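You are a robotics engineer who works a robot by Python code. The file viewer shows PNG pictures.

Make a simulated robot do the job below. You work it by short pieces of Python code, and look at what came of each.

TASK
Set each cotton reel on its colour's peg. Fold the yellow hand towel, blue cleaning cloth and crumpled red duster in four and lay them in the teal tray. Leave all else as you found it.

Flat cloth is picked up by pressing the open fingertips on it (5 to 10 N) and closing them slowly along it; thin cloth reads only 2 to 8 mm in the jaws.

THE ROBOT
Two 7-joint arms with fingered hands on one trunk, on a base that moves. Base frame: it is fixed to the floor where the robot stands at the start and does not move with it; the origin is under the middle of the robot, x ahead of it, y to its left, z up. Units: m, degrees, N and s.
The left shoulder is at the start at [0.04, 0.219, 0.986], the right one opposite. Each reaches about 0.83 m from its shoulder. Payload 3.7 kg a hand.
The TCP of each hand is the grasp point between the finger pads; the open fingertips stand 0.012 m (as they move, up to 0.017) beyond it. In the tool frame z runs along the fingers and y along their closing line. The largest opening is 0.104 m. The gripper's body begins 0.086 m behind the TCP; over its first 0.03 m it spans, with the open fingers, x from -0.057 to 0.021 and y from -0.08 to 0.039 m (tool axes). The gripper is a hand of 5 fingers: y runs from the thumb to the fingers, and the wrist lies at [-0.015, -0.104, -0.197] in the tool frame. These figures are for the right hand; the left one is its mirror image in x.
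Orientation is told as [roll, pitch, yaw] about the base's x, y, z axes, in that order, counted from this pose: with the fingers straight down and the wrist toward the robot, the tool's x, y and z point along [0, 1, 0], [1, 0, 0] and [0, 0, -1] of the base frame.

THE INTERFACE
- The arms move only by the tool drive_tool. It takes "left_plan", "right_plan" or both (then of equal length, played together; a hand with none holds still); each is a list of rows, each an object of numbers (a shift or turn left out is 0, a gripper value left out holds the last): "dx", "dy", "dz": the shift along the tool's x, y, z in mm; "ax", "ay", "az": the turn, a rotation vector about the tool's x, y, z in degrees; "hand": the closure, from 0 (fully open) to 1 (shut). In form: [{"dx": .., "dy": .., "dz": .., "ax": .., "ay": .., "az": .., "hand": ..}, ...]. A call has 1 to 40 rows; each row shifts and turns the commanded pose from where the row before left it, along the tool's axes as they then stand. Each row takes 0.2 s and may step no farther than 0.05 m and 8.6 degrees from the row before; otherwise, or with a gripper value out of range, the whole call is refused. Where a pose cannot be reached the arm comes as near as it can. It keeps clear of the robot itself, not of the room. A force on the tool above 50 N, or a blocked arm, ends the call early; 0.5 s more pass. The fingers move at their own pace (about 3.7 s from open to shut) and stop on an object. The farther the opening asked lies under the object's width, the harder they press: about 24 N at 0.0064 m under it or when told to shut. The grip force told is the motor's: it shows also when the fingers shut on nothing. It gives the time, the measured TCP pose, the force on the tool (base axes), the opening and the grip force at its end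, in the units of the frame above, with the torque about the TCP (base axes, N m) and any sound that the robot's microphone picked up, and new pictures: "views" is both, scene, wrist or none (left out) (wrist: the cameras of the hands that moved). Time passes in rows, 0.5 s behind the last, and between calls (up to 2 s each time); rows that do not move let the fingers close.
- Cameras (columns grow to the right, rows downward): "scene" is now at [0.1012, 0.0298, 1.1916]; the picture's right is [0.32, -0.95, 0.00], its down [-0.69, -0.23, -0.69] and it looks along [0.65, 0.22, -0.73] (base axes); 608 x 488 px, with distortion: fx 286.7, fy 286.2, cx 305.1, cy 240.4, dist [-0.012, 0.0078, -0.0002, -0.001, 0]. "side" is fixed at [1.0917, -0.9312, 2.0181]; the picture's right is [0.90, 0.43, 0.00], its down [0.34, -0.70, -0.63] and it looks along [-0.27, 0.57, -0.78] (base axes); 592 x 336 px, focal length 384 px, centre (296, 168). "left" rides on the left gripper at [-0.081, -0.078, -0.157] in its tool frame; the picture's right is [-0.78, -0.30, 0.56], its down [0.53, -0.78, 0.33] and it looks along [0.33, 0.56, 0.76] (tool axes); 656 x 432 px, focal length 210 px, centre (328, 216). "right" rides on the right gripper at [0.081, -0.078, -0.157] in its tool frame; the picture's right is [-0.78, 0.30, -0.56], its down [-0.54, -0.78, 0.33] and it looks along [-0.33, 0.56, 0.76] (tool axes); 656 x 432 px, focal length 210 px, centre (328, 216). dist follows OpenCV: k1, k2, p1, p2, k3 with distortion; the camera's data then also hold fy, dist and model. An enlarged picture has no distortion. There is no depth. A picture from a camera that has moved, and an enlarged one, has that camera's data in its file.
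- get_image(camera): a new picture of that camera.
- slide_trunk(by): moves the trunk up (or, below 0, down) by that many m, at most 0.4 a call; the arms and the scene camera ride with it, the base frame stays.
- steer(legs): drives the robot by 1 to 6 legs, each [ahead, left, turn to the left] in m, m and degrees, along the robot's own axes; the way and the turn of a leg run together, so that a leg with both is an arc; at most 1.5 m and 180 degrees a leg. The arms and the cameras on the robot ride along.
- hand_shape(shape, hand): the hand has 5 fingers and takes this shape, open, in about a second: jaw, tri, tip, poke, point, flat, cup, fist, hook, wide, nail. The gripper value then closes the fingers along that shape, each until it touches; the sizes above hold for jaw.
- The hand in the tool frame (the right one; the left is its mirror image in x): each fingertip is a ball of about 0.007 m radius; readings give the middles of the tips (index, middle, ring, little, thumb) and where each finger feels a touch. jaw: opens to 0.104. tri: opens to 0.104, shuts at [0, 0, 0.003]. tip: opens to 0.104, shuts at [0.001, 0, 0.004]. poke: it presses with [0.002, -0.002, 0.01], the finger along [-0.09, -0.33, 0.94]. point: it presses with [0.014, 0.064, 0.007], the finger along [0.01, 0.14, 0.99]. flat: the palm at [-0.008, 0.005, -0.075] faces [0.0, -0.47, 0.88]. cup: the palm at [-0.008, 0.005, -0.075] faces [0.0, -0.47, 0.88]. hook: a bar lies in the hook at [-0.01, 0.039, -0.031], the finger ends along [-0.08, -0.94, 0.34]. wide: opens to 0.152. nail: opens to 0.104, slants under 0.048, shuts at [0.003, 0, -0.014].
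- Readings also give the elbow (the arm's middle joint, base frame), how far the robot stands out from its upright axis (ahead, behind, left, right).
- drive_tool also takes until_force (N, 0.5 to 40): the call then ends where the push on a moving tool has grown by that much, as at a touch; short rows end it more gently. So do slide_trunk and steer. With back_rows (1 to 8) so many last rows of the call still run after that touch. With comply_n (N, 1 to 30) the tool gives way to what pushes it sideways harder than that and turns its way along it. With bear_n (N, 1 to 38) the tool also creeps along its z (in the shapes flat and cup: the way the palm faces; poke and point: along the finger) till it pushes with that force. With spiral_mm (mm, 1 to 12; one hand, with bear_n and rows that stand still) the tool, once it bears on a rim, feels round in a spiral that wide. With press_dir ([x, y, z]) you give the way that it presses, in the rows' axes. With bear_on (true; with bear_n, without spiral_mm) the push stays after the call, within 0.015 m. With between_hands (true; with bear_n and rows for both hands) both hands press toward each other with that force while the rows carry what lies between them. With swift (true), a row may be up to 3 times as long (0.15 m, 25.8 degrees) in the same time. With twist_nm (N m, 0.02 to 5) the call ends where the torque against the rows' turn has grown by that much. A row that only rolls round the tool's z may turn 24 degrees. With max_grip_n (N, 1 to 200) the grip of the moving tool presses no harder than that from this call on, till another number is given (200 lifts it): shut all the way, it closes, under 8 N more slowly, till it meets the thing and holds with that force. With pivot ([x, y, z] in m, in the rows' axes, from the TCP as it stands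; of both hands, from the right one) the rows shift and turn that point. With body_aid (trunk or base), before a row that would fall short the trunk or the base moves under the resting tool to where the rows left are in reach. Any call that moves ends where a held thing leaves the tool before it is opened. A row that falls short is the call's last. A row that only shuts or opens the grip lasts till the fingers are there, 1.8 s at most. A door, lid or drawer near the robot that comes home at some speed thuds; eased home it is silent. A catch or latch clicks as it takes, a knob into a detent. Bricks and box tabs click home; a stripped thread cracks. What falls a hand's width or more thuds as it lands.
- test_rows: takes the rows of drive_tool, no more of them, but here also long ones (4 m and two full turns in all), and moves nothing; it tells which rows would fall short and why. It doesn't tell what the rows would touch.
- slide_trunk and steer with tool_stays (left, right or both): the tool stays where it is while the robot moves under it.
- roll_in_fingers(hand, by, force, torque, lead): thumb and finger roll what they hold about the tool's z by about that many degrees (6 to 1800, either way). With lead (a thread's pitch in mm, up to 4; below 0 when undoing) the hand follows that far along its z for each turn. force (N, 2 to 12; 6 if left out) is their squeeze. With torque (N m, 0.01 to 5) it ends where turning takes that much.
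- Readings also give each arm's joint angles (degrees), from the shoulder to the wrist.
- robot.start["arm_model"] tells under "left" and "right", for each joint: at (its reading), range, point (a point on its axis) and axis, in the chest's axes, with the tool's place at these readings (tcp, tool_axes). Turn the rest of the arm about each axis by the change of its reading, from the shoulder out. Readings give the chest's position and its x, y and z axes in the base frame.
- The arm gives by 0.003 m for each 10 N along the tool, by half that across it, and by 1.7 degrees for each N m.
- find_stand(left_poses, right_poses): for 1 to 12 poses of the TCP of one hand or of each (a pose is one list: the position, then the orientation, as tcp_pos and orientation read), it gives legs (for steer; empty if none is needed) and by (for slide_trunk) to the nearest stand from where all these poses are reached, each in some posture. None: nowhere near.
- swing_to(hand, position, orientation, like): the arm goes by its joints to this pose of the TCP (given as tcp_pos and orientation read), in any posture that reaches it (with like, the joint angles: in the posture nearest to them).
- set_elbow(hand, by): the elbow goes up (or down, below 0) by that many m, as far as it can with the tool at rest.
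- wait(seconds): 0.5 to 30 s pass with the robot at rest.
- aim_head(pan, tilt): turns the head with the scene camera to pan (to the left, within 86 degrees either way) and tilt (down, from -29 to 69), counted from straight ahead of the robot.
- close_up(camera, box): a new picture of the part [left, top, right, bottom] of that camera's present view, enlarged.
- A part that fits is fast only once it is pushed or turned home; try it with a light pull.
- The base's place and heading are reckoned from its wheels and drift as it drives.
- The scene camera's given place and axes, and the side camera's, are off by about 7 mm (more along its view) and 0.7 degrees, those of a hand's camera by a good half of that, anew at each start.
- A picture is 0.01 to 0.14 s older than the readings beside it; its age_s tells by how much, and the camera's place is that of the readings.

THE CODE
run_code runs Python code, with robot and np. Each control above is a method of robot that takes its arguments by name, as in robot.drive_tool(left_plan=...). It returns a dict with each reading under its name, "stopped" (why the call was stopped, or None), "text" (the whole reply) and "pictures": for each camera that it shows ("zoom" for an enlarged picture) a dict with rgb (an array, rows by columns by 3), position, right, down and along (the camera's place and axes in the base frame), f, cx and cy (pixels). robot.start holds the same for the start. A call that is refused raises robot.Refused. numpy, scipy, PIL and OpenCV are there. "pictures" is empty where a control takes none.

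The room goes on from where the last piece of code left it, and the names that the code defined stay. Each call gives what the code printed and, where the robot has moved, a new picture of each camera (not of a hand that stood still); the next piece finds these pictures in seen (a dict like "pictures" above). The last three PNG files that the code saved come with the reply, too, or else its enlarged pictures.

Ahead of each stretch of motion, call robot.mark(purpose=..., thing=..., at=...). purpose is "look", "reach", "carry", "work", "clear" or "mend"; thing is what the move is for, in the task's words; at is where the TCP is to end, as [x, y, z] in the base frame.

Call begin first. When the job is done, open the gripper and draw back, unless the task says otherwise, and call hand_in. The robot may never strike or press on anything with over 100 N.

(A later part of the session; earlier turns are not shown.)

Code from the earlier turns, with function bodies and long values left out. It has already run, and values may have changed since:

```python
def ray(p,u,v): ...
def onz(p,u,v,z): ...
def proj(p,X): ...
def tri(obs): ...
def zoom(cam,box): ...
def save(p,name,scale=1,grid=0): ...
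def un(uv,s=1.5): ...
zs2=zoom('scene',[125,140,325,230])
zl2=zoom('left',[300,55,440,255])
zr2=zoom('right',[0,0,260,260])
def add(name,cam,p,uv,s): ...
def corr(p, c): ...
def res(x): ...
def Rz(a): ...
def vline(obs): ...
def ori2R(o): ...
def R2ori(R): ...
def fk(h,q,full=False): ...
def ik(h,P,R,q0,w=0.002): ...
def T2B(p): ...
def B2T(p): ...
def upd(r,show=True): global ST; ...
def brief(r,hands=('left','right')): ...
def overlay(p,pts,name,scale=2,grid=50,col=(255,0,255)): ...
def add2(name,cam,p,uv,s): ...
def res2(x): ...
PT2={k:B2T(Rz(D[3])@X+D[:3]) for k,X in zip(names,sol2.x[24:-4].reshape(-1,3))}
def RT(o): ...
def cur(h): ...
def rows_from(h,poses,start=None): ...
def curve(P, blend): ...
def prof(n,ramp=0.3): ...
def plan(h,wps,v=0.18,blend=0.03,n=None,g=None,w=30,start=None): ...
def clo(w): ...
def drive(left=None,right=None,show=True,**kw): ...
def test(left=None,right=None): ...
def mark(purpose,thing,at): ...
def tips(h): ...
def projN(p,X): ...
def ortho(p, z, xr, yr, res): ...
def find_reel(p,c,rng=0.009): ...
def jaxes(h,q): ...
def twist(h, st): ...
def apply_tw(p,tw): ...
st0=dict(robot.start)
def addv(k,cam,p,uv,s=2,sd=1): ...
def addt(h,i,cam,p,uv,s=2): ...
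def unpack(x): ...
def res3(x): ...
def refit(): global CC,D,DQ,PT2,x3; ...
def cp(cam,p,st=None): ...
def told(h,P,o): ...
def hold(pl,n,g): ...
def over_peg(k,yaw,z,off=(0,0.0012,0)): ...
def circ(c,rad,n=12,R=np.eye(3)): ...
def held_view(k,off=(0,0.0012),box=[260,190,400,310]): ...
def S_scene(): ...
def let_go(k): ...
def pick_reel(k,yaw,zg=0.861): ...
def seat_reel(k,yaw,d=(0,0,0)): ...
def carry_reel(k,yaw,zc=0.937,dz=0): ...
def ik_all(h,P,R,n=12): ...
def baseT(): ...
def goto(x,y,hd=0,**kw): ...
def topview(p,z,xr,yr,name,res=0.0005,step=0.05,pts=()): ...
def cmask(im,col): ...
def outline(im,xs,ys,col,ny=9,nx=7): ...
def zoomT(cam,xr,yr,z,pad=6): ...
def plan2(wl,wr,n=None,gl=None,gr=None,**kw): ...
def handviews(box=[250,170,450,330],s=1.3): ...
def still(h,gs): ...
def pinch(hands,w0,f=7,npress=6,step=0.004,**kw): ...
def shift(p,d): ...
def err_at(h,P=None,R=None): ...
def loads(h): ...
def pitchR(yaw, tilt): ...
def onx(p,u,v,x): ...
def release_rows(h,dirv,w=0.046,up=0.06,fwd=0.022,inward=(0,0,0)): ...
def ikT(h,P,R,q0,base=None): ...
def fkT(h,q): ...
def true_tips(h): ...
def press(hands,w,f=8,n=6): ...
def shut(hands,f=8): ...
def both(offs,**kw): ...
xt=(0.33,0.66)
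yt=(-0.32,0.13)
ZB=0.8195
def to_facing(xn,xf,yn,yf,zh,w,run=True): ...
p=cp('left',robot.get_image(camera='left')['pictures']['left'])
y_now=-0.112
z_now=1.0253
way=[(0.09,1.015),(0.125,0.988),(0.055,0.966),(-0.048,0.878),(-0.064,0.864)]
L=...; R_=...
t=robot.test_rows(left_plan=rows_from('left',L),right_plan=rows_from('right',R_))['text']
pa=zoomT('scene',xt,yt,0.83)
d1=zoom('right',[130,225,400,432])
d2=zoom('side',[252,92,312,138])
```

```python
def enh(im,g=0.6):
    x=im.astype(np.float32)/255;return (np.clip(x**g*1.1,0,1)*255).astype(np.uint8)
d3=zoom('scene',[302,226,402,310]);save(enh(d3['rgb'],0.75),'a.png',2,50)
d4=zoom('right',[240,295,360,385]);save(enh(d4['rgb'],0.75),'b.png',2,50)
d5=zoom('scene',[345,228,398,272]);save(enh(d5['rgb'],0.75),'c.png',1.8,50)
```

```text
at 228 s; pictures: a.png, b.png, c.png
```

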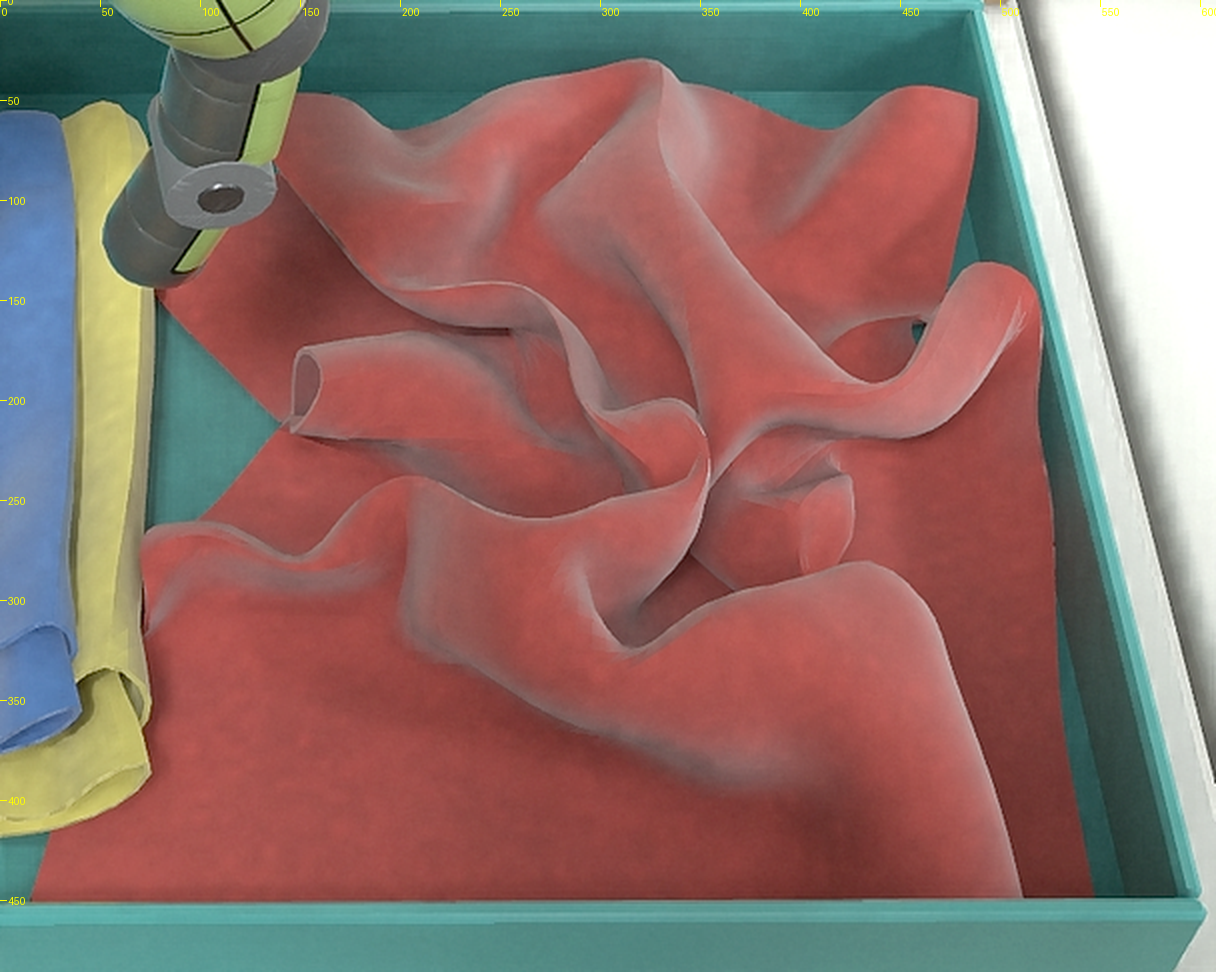

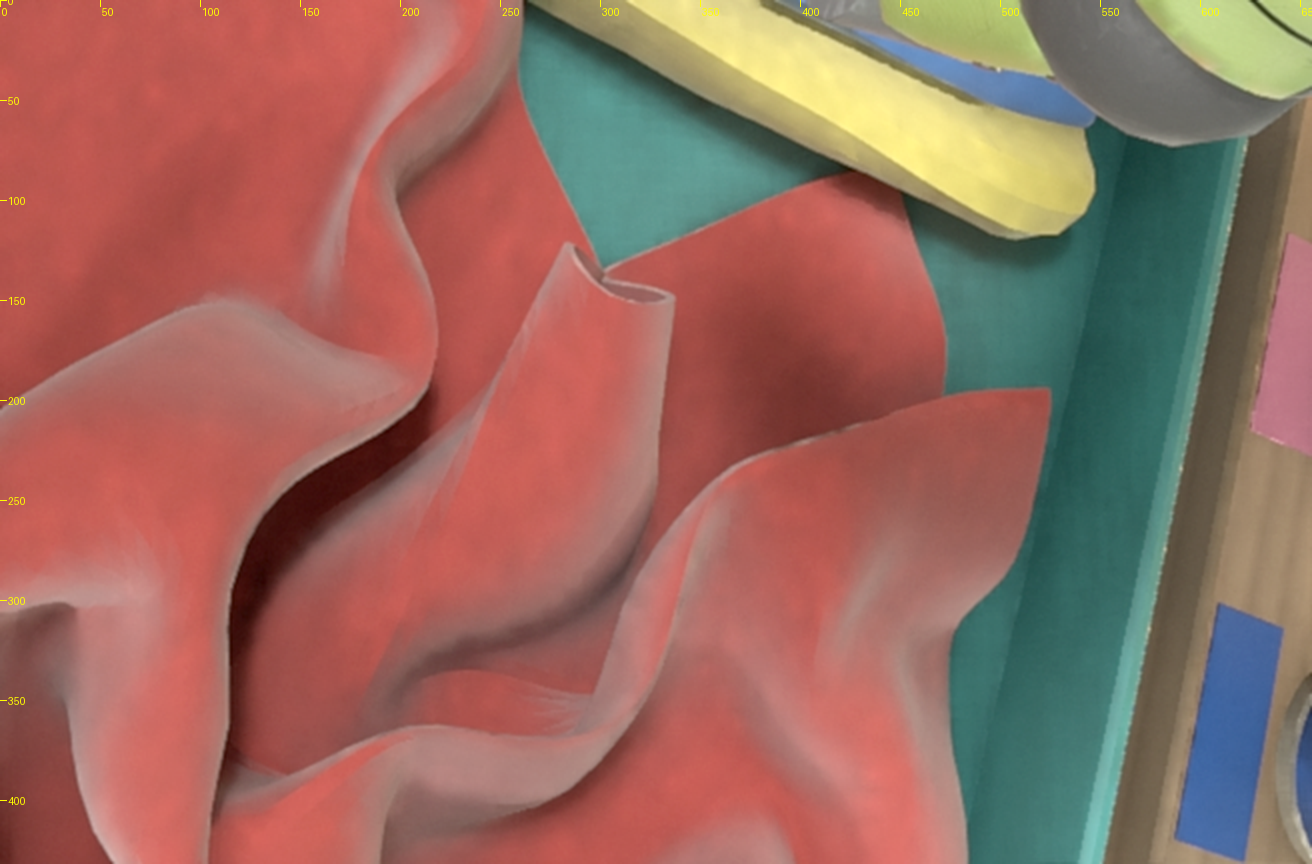

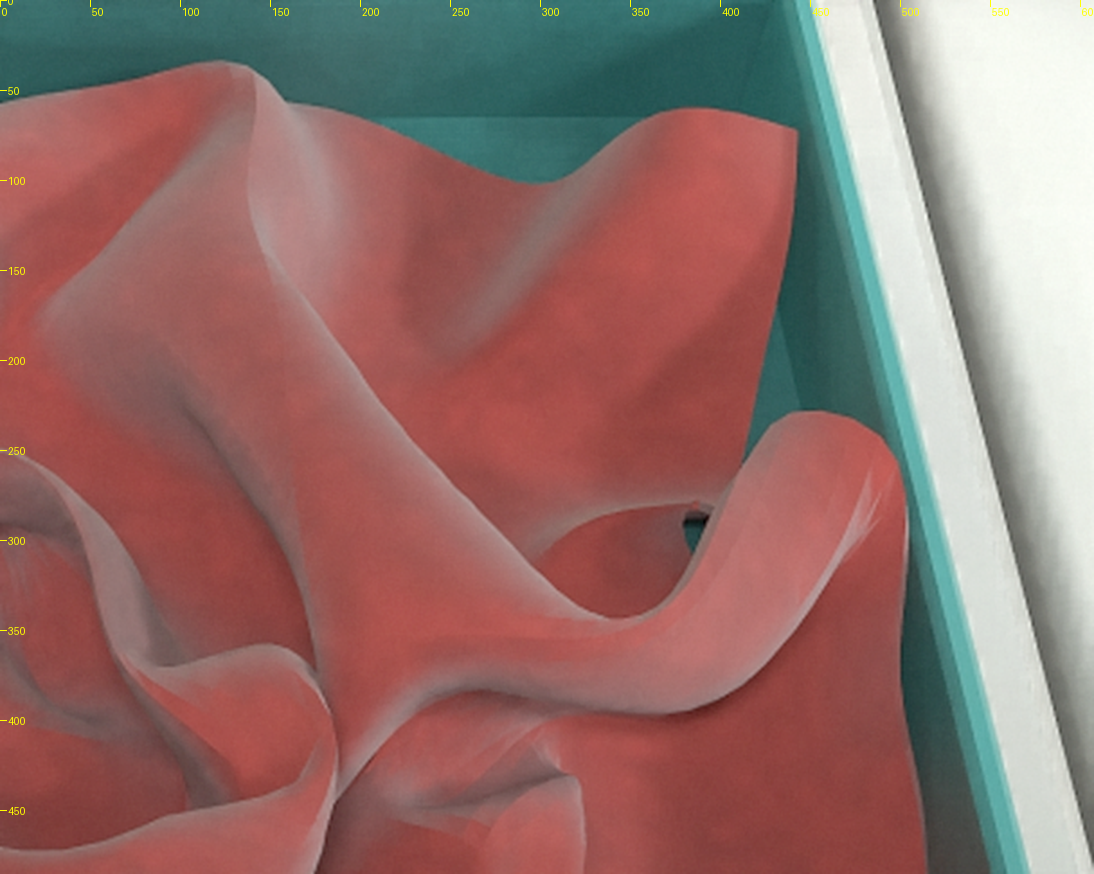

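```python
def c0(cam,p): return cp(cam,p,st0)
def tri0(lst):
    X,e=tri([(c0(c,p),*un(uv,s)) for c,p,uv,s in lst]);return B2T(X),np.round(np.array(e)*1000,1)
print('FR tip',tri0([('scene',zs2,(1153,461),2),('right',zr2,(756,421),2),('side',d2,(872,403),2)]))
print('FR crest',tri0([('scene',zs2,(1125,460),2),('right',zr2,(725,412),2),('left',zl2,(962,10),2)]))
print('A',tri0([('scene',zs2,(744,565),2),('right',zr2,(286,369),2),('left',zl2,(845,330),2),('side',d2,(735,125),2)]))
print('B',tri0([('scene',zs2,(712,688),2),('right',zr2,(214,463),2),('left',zl2,(903,421),2)]))
print('high ridge',tri0([('scene',zs2,(972,494),2),('right',zr2,(585,381),2)]))
print('valley',tri0([('scene',zs2,(1068,512),2),('right',zr2,(688,428),2)]))
print('tube',tri0([('scene',zs2,(838,670),2),('right',zr2,(345,540),2)]))
print('loop',tri0([('scene',zs2,(1205,523),2),('right',zr2,(768,503),2)]))
print('tray FR',tri0([('scene',zs2,(1135,415),2),('right',zr2,(757,373),2),('side',d2,(958,418),2)]))
S=cp('scene',d3)
print('now: tray FR',B2T(onz(S,*un((983,2),2),0.849)),'NR',B2T(onz(S,*un((1207,908),2),0.849)),'floor far edge',B2T(onz(S,*un((830,93),2),0.8245)))
for nm,uv,z in [('FR tip',(977,98),0.84),('crest',(920,86),0.845),('valley',(830,129),0.828),('edge',(948,290),0.828),('high',(650,60),0.86),('B',(160,297),0.827)]: print(nm,B2T(onz(S,*un(uv,2),z)))
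topview(cp('scene',d3),0.835,(0.36,0.58),(-0.29,-0.08),'a.png',res=0.00025,step=0.02);
```

```text
FR tip (array([ 0.5377, -0.265 ,  0.8517]), array([3.3, 1.5, 4.4]))
FR crest (array([ 0.5348, -0.2536,  0.8552]), array([1.7, 1.8, 0.5]))
A (array([ 0.5402, -0.1236,  0.8472]), array([0.3, 0.3, 0.4, 0.3]))
B (array([ 0.5181, -0.1017,  0.8229]), array([1.6, 1.4, 0.7]))
high ridge (array([ 0.5559, -0.2066,  0.8399]), array([0.5, 0.5]))
valley (array([ 0.5533, -0.2435,  0.8222]), array([1.9, 1.9]))
tube (array([ 0.4725, -0.1324,  0.8547]), array([0.6, 0.6]))
loop (array([ 0.4929, -0.2622,  0.8536]), array([1.2, 1.2]))
tray FR (array([ 0.5647, -0.2725,  0.8492]), array([1. , 0.8, 0.5]))
now: tray FR [ 0.5659 -0.276   0.849 ] NR [ 0.3662 -0.2786  0.849 ] floor far edge [ 0.5628 -0.2491  0.8245]
FR tip [ 0.5482 -0.2737  0.84  ]
crest [ 0.5469 -0.2611  0.845 ]
valley [ 0.5501 -0.2467  0.828 ]
edge [ 0.5089 -0.264   0.828 ]
high [ 0.5401 -0.2049  0.86  ]
B [ 0.5069 -0.1103  0.827 ]
at 228 s; pictures: a.png
```

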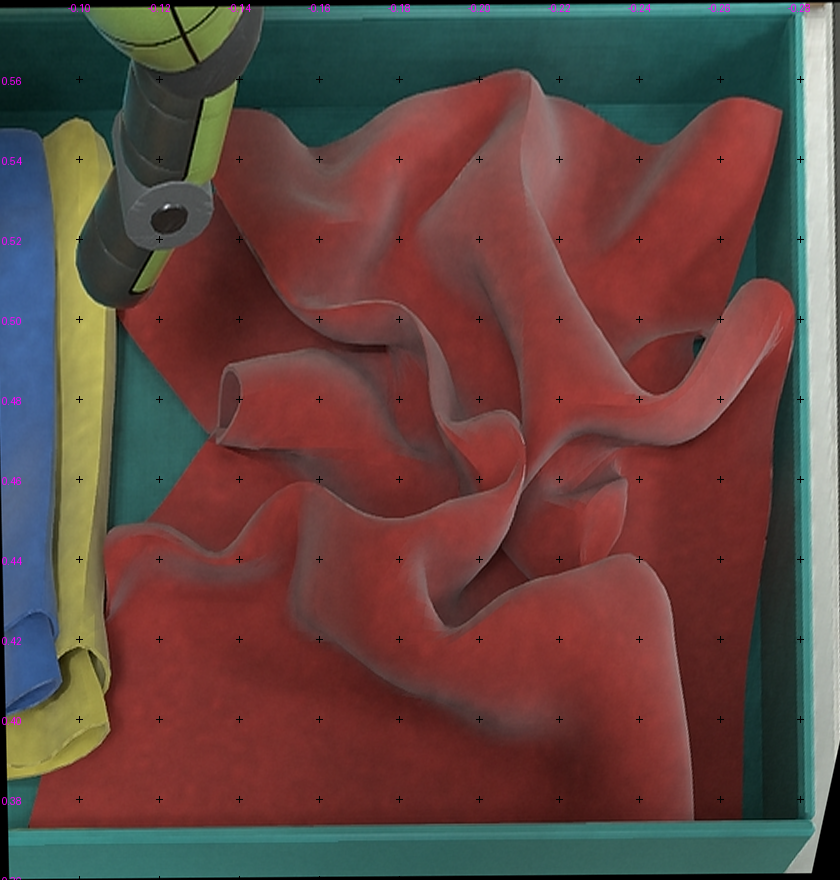

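```python
print('ridge',tri0([('scene',zs2,(1165,612),2),('right',zr2,(730,572),2)]),tri0([('scene',zs2,(1100,640),2),('right',zr2,(640,600),2)]))
yw=18
G=told('right',[0.468,-0.238,0.878],yw);p,R=cur('right')
pl=plan('right',[([0.445,-0.19,0.945],50),(G+[0,0,0.03],yw+2),(G,yw)],v=0.15,w=38,blend=0.04,g=clo(0.04))
t=robot.test_rows(right_plan=rows_from('right',pl))['text'];print(len(pl),t.split('\n')[0])
if t.startswith('every row'):
    mark('reach','crumpled red duster',G-[0,0,0.034])
    r=drive(right=pl)
    def grasp_marks(h,dz): return [T2B(t+[0,0,dz]) for t in true_tips(h)]
    m1=zoom('right',[240,190,400,350]);overlay(cp('right',m1),grasp_marks('right',-0.034),'a.png',1.7)
    m2=zoom('side',[256,92,312,138]);overlay(shift(cp('side',m2),[0.002,-0.003,0]),grasp_marks('right',-0.034),'b.png',1.7)
    m3=zoom('left',[230,150,400,300]);overlay(cp('left',m3),grasp_marks('right',-0.034),'c.png',1.2)
```

```text
ridge (array([ 0.4674, -0.2399,  0.8433]), array([2.4, 2.4])) (array([ 0.446 , -0.2052,  0.861 ]), array([0., 0.]))
14 every row is in reach
t 231.1 stopped None base [0.0772, -0.0668, 43.6] chest [0.0778, -0.0636, 1.1355]
  right T [ 0.4685 -0.2346  0.8791] ori [ 0.2  0.1 18. ] F [-0.1, 0.0, -0.1] w 0.0406 g 0.1 q [83.4, 51.2, -94.3, 122.6, 48.7, -64.4, 63.4]
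at 231 s; pictures: scene, right, side, a.png, b.png, c.png
```

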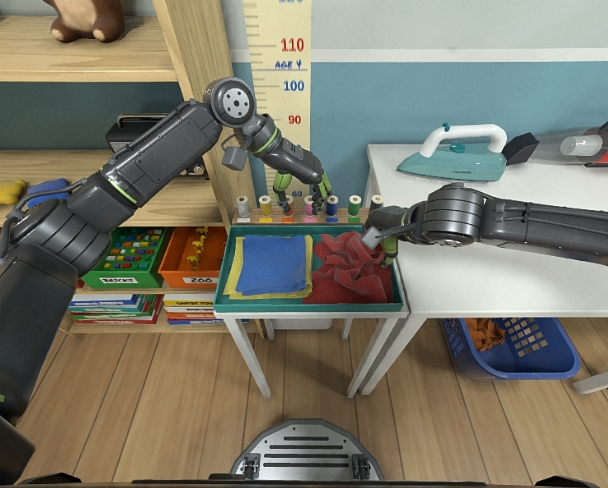

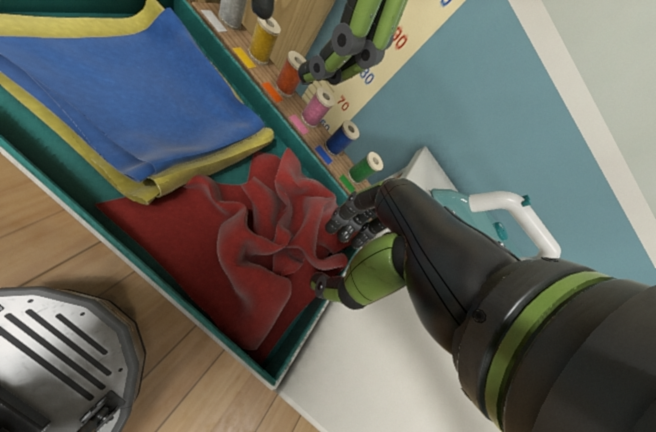

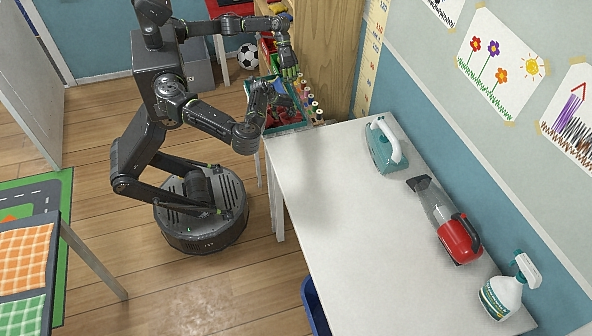

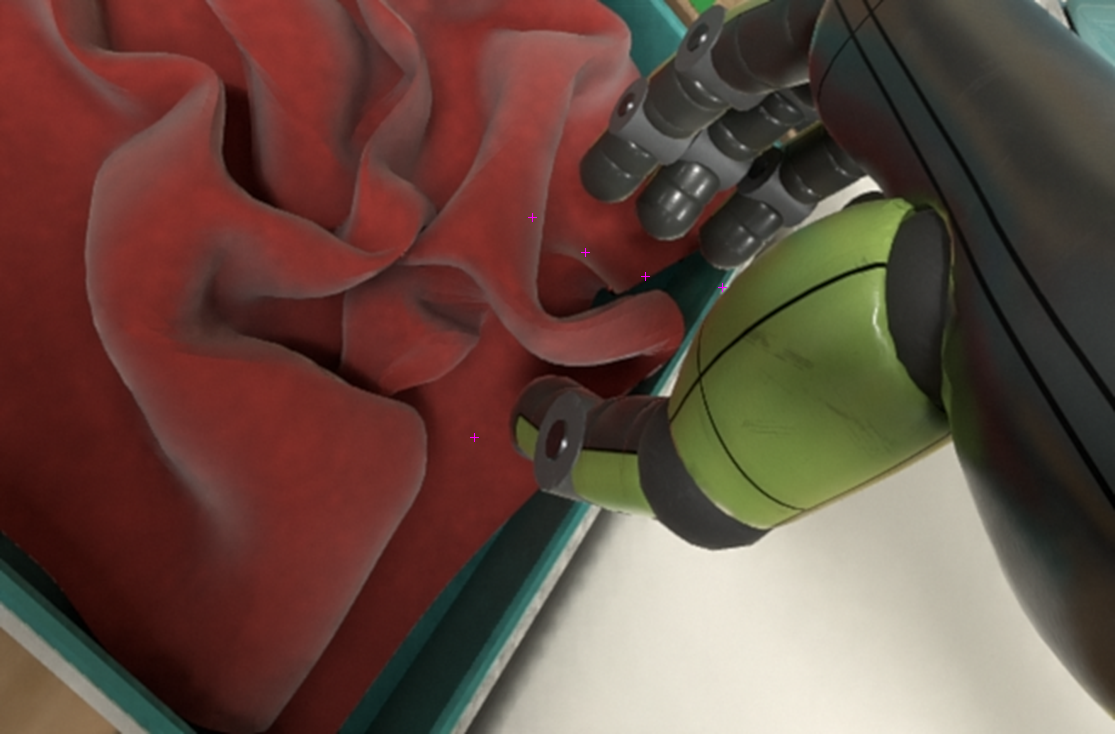

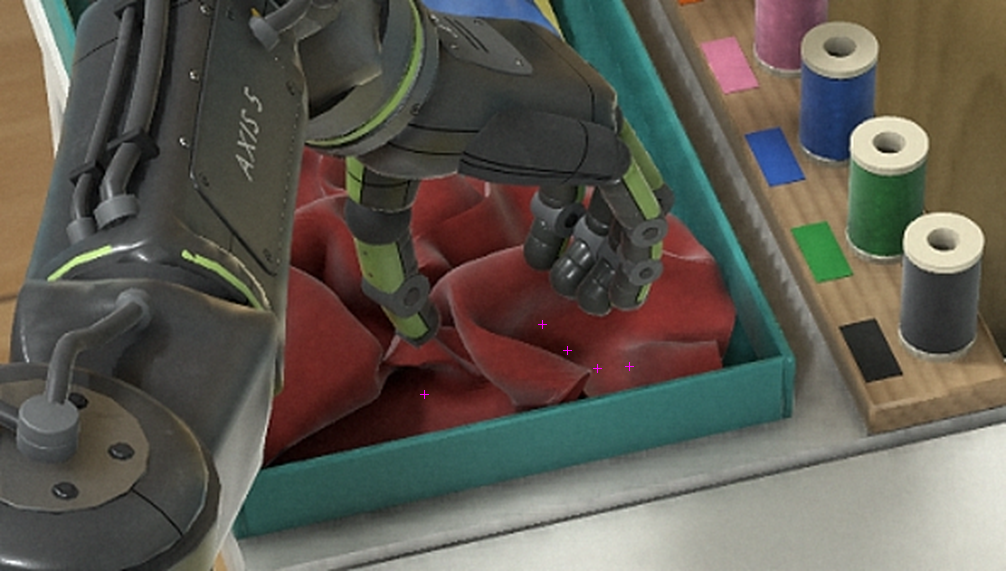

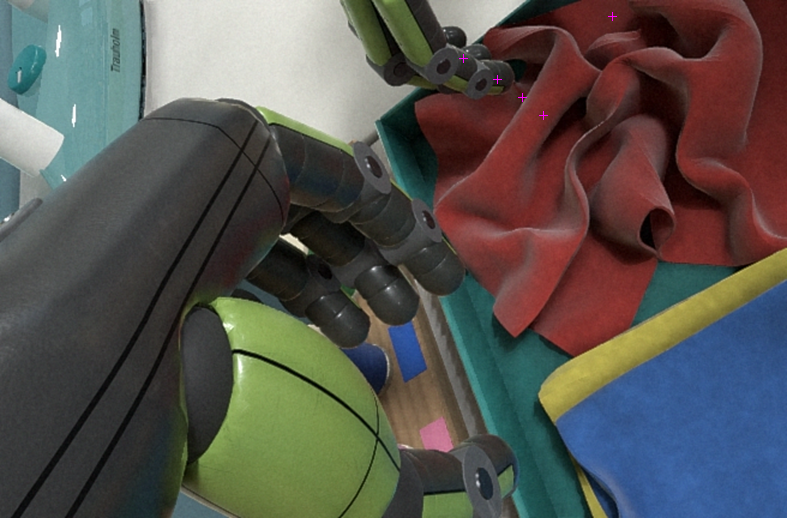

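```python
G=told('right',[0.466,-0.235,0.844],yw)
r=drive(right=plan('right',[(G,yw)],v=0.04,g=clo(0.04)),until_force=3)
r=drive(right=still('right',[1.0]*2));loads('right')
m1=zoom('right',[240,190,400,350]);save(m1,'a.png',1.5)
m3=zoom('left',[290,120,420,240]);save(m3,'b.png',1.3)
```

```text
t 233.0 stopped None base [0.0772, -0.0668, 43.6] chest [0.0778, -0.0636, 1.1355]
  right T [ 0.4675 -0.2311  0.8449] ori [-0.3 -0.1 17.9] F [-0.2, 0.1, 0.0] w 0.0406 g 0.1 q [78.7, 49.7, -95.8, 121.3, 42.0, -63.0, 65.7]
t 235.8 stopped None base [0.0772, -0.0668, 43.6] chest [0.0778, -0.0636, 1.1355]
  right T [ 0.4675 -0.231   0.8453] ori [-0.3 -0.1 18. ] F [-0.1, 0.0, -0.1] w 0.0 g 24.1 q [78.7, 49.7, -95.8, 121.3, 42.1, -63.0, 65.7]
right F(T) [-0.0254  0.1478 -0.01  ] F now [-0.0727  0.0687 -0.1   ] M tool [-0.0223  0.0008  0.0101] tips [[0.0062, 0.0036, 0.0047], [-0.0102, -0.001, 0.0034], [-0.0268, 0.0, 0.0], [-0.0434, 0.0015, -0.0118], [0.0017, -0.0077, 0.0037]]
at 236 s; pictures: scene, right, side, a.png, b.png
```

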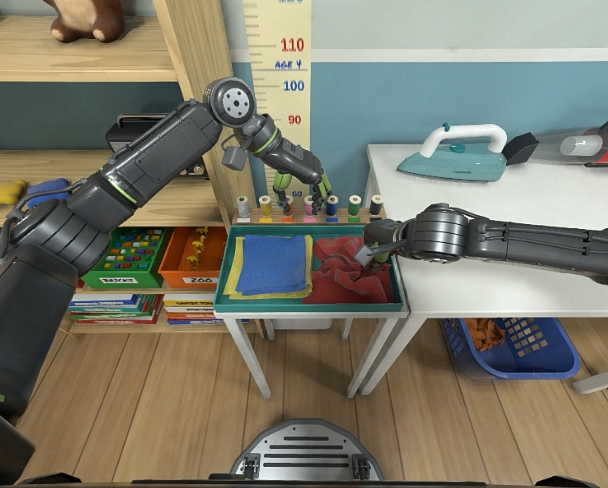

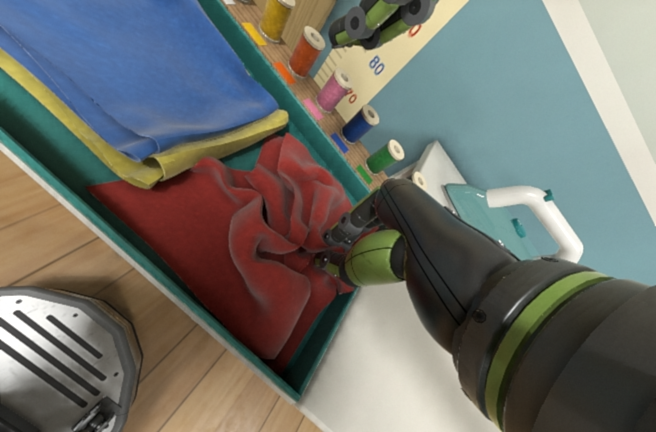

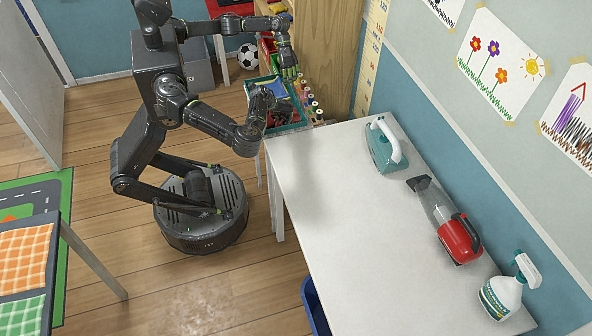

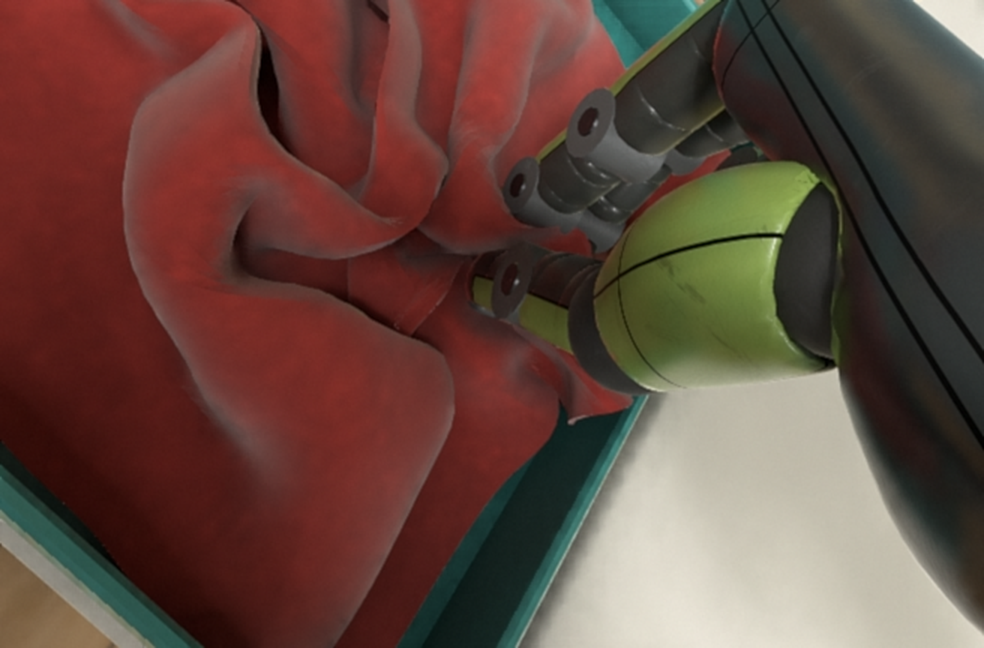

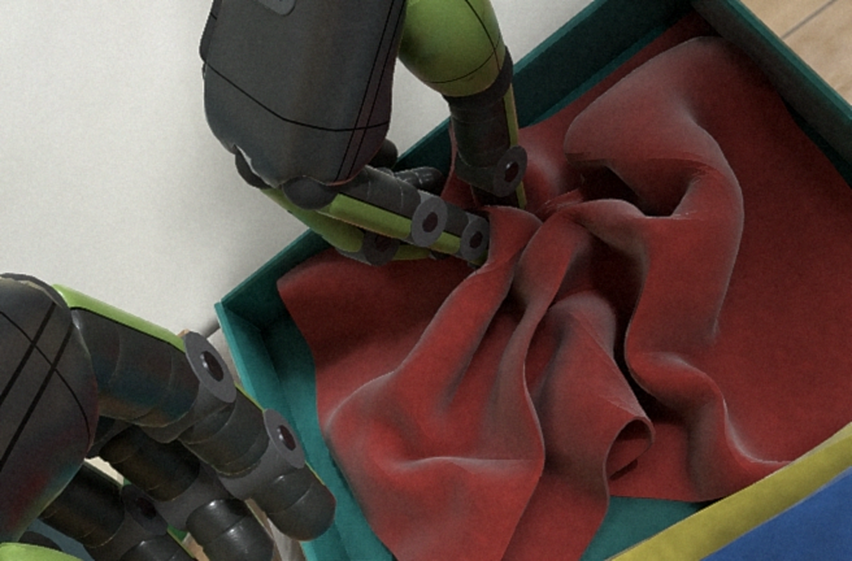

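```python
mark('carry','crumpled red duster',[0.53,-0.72,0.85])
pl=plan('right',[([0.47,-0.255,0.945],12),([0.505,-0.40,0.95],0)],v=0.1,blend=0.06,g=1.0)
t=robot.test_rows(right_plan=rows_from('right',pl))['text'];print(len(pl),t.split('\n')[0])
if t.startswith('every row'):
    r=drive(right=pl)
    a=zoom('scene',[215,190,470,340]);save(a,'a.png',1.8)
    e=zoom('side',[235,70,335,160]);save(e,'b.png',1.7)
```

```text
16 every row is in reach
t 240.5 stopped None base [0.0772, -0.0668, 43.6] chest [0.0781, -0.064, 1.1349]
  right T [ 0.505  -0.3999  0.9496] ori [-0.2  0.3  0.1] F [0.0, 0.0, -0.2] w 0.0 g 24.1 q [91.2, 69.7, -88.8, 115.1, 63.6, -67.1, 50.7]
at 241 s; pictures: scene, right, side, a.png, b.png
```

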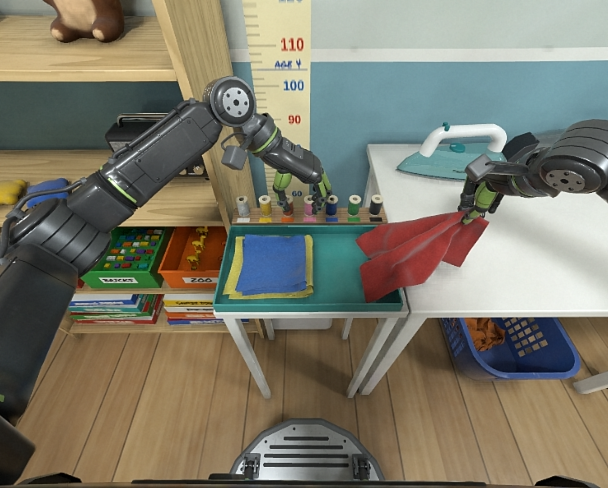

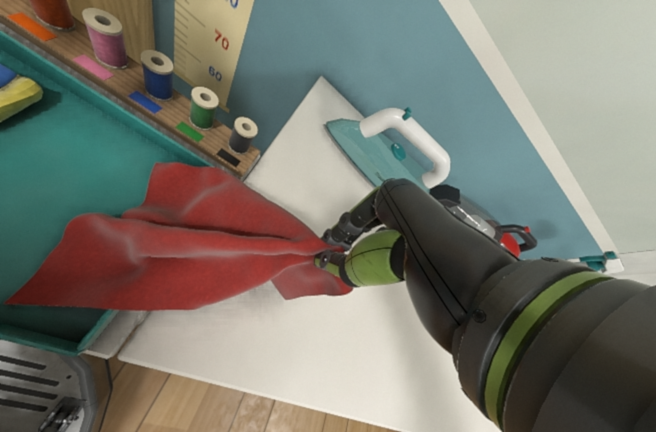

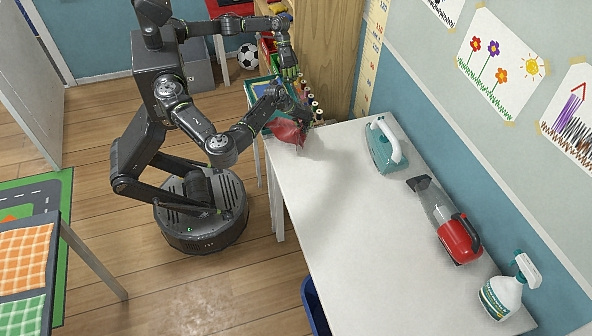

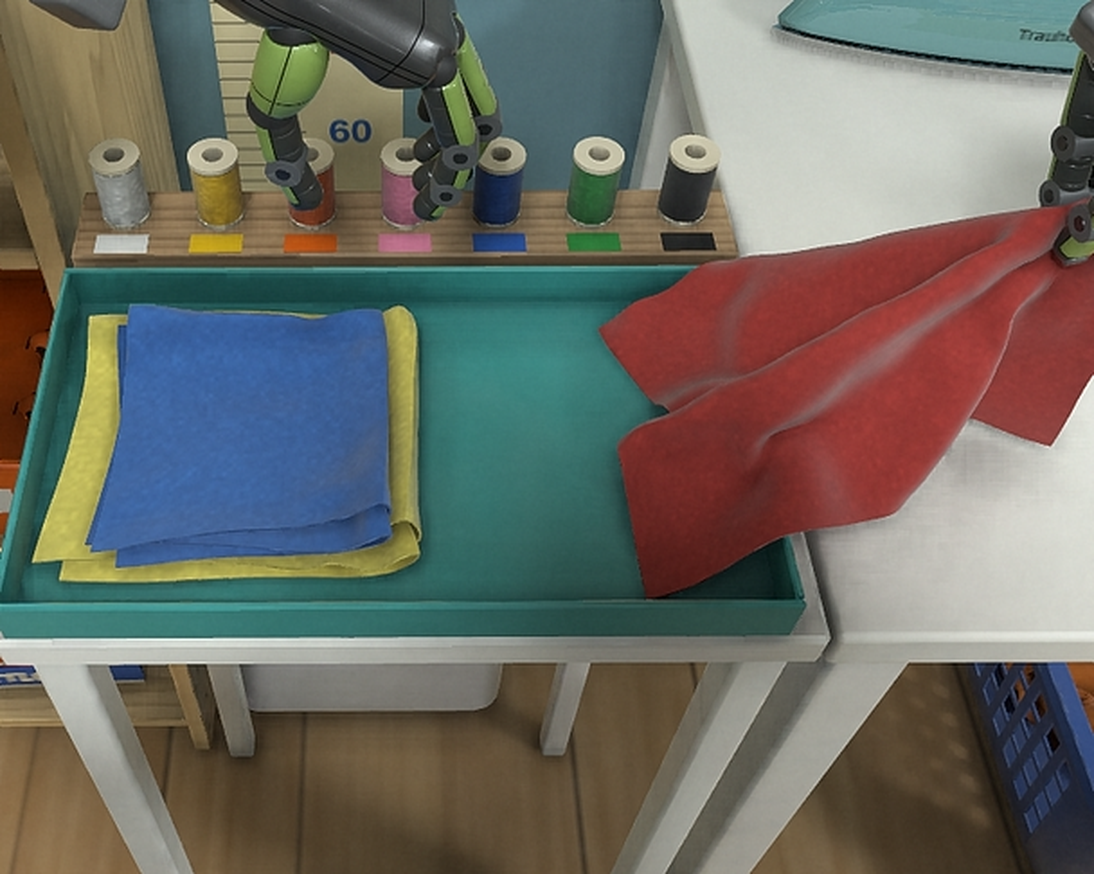

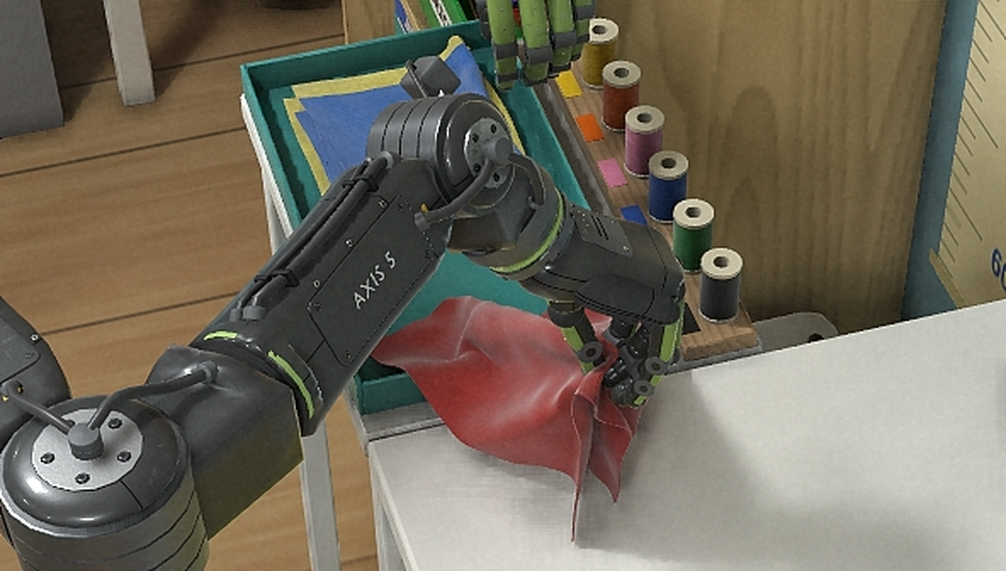

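```python
r=goto(0.045,-0.55)
xr=(0.34,0.72);yr=(-0.98,-0.50)
pa=zoomT('scene',xr,yr,ZB);o=topview(pa,ZB+0.001,xr,yr,'a.png')
p=cp('left',robot.get_image(camera='left')['pictures']['left']);topview(p,ZB+0.001,xr,yr,'b.png');
```

```text
t 244.3 stopped None base [0.4003, -0.3615, 42.9] chest [0.401, -0.3613, 1.1347]
  left T [ 0.5517 -0.5318  0.9523] ori [  0.1  -0.1 -90.8] F [-0.2, 0.4, -0.2] w 0.0409 g 0.0 q [73.6, 21.4, -60.0, 79.6, 92.4, -80.1, -37.8]
  right T [ 0.5325 -0.8418  0.9503] ori [ 0.   0.3 -0.4] F [-0.1, 0.4, -0.3] w 0.0 g 23.8 q [91.3, 69.6, -88.7, 115.1, 63.8, -67.0, 50.7]
(np.float64(0.042779121503916745), np.float64(-0.5376730296038226), np.float64(-0.4666023954813099))
at 245 s; pictures: scene, right, left, side, a.png, b.png
```

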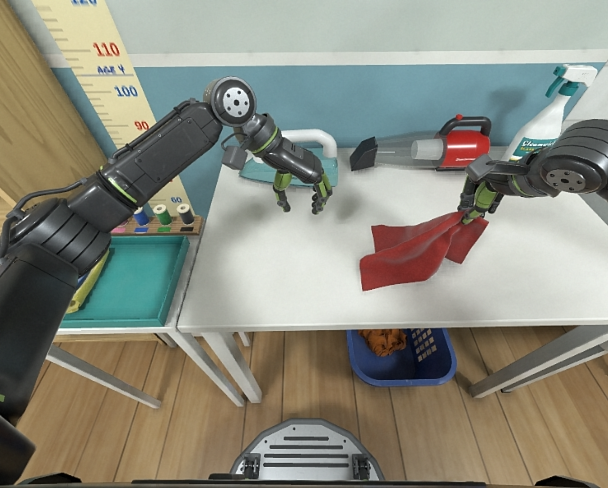

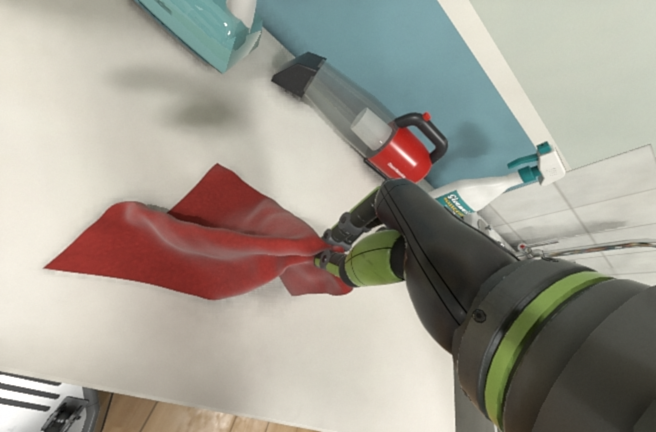

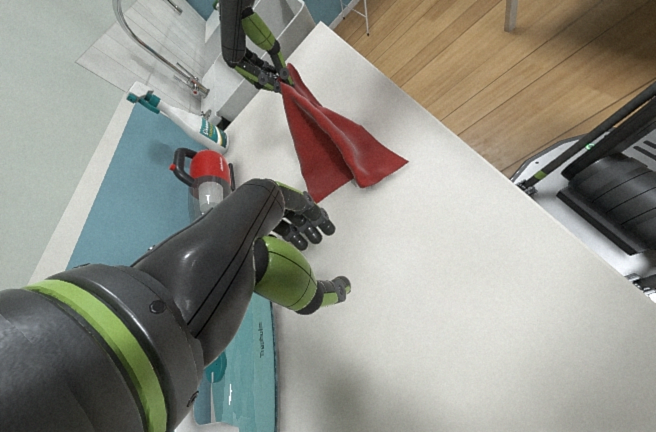

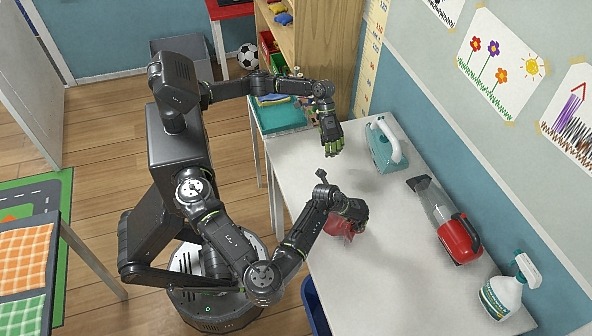

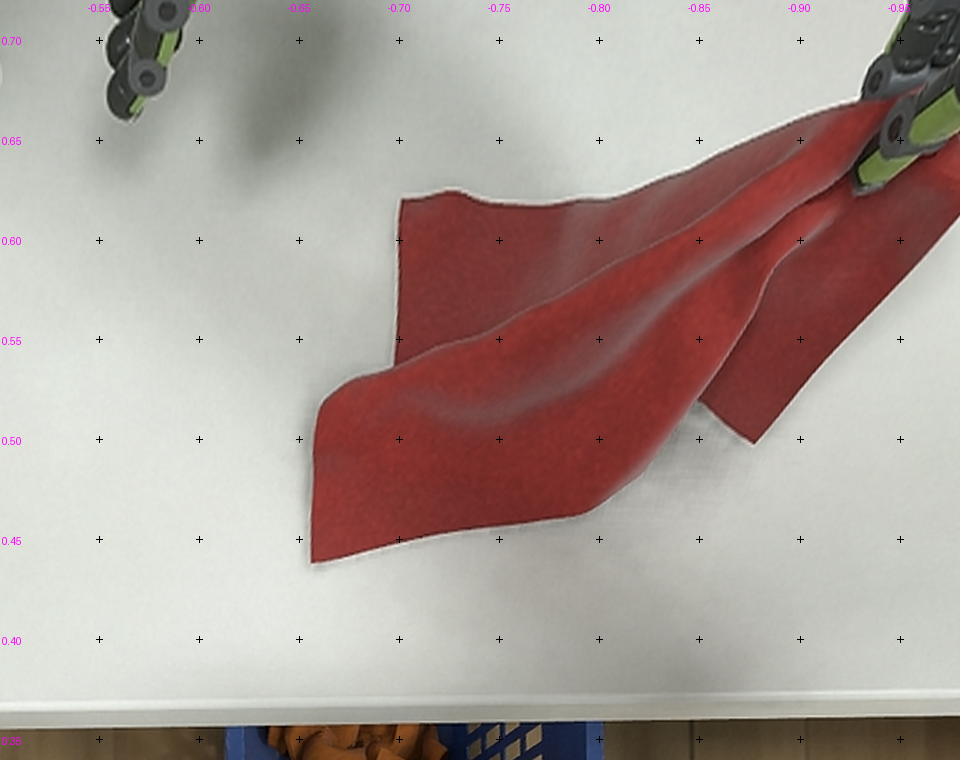

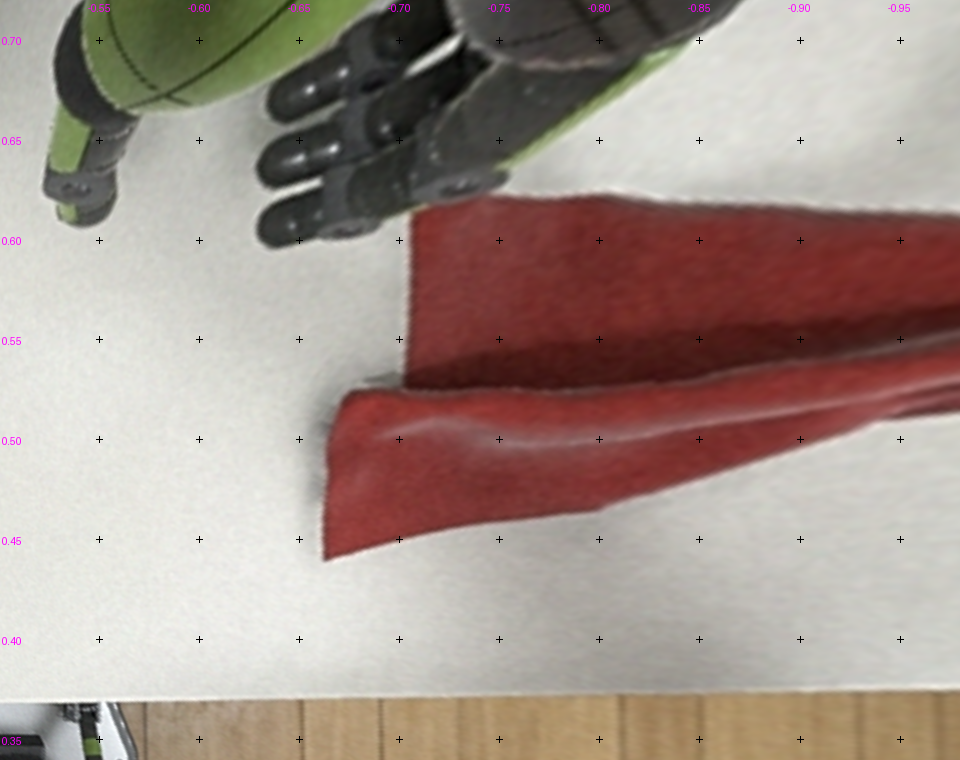

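```python
mark('carry','crumpled red duster',[0.535,-0.905,0.862])
pl=plan('right',[([0.534,-0.885,0.90],5),([0.535,-0.905,0.862],8)],v=0.1,g=1.0)
r=drive(right=pl)
p,R=cur('right');mark('clear','crumpled red duster',[0.52,-0.89,0.94])
pl=[(p,R,clo(0.04))]+plan('right',[([0.52,-0.89,0.94],25)],v=0.12,g=clo(0.04))
r=drive(right=pl)
mark('reach','crumpled red duster',[0.468,-0.69,0.832])
r=goto(0.055,-0.735)
pa=zoomT('scene',xr,yr,ZB);o=topview(pa,ZB+0.001,xr,yr,'a.png')
p=cp('right',robot.get_image(camera='right')['pictures']['right']);topview(p,ZB+0.001,xr,yr,'b.png');
p=cp('left',robot.get_image(camera='left')['pictures']['left']);topview(p,ZB+0.001,xr,yr,'c.png');
```

```text
t 246.6 stopped None base [0.4004, -0.3616, 42.9] chest [0.4018, -0.3628, 1.1348]
  right T [ 0.535  -0.9066  0.861 ] ori [0.1 0.1 8. ] F [0.0, -0.3, 0.0] w 0.0 g 23.8 q [80.2, 75.5, -92.5, 105.3, 66.1, -45.6, 30.8]
t 249.0 stopped None base [0.4004, -0.3616, 42.9] chest [0.4016, -0.363, 1.1348]
  right T [ 0.5191 -0.8901  0.9409] ori [-0.1 -0.3 25. ] F [0.0, -0.4, -0.2] w 0.0399 g 0.1 q [86.8, 78.4, -85.5, 106.7, 87.6, -54.2, 3.3]
t 251.3 stopped None base [0.5388, -0.4935, 43.6] chest [0.5415, -0.492, 1.1346]
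  left T [ 0.5645 -0.7177  0.9522] ori [  0.2   0.  -90.2] F [-0.2, 0.2, -0.1] w 0.0409 g 0.1 q [73.6, 21.3, -60.1, 79.4, 92.3, -80.1, -37.8]
  right T [ 0.5359 -1.0741  0.94  ] ori [-0.  -0.2 25.6] F [-0.5, -0.4, -0.2] w 0.0399 g 0.0 q [86.7, 78.3, -85.6, 106.6, 87.5, -54.1, 3.4]
(np.float64(0.0528255343597738), np.float64(-0.7287366828420292), np.float64(0.23339760451869296))
at 251 s; pictures: scene, right, left, side, a.png, b.png, c.png
```

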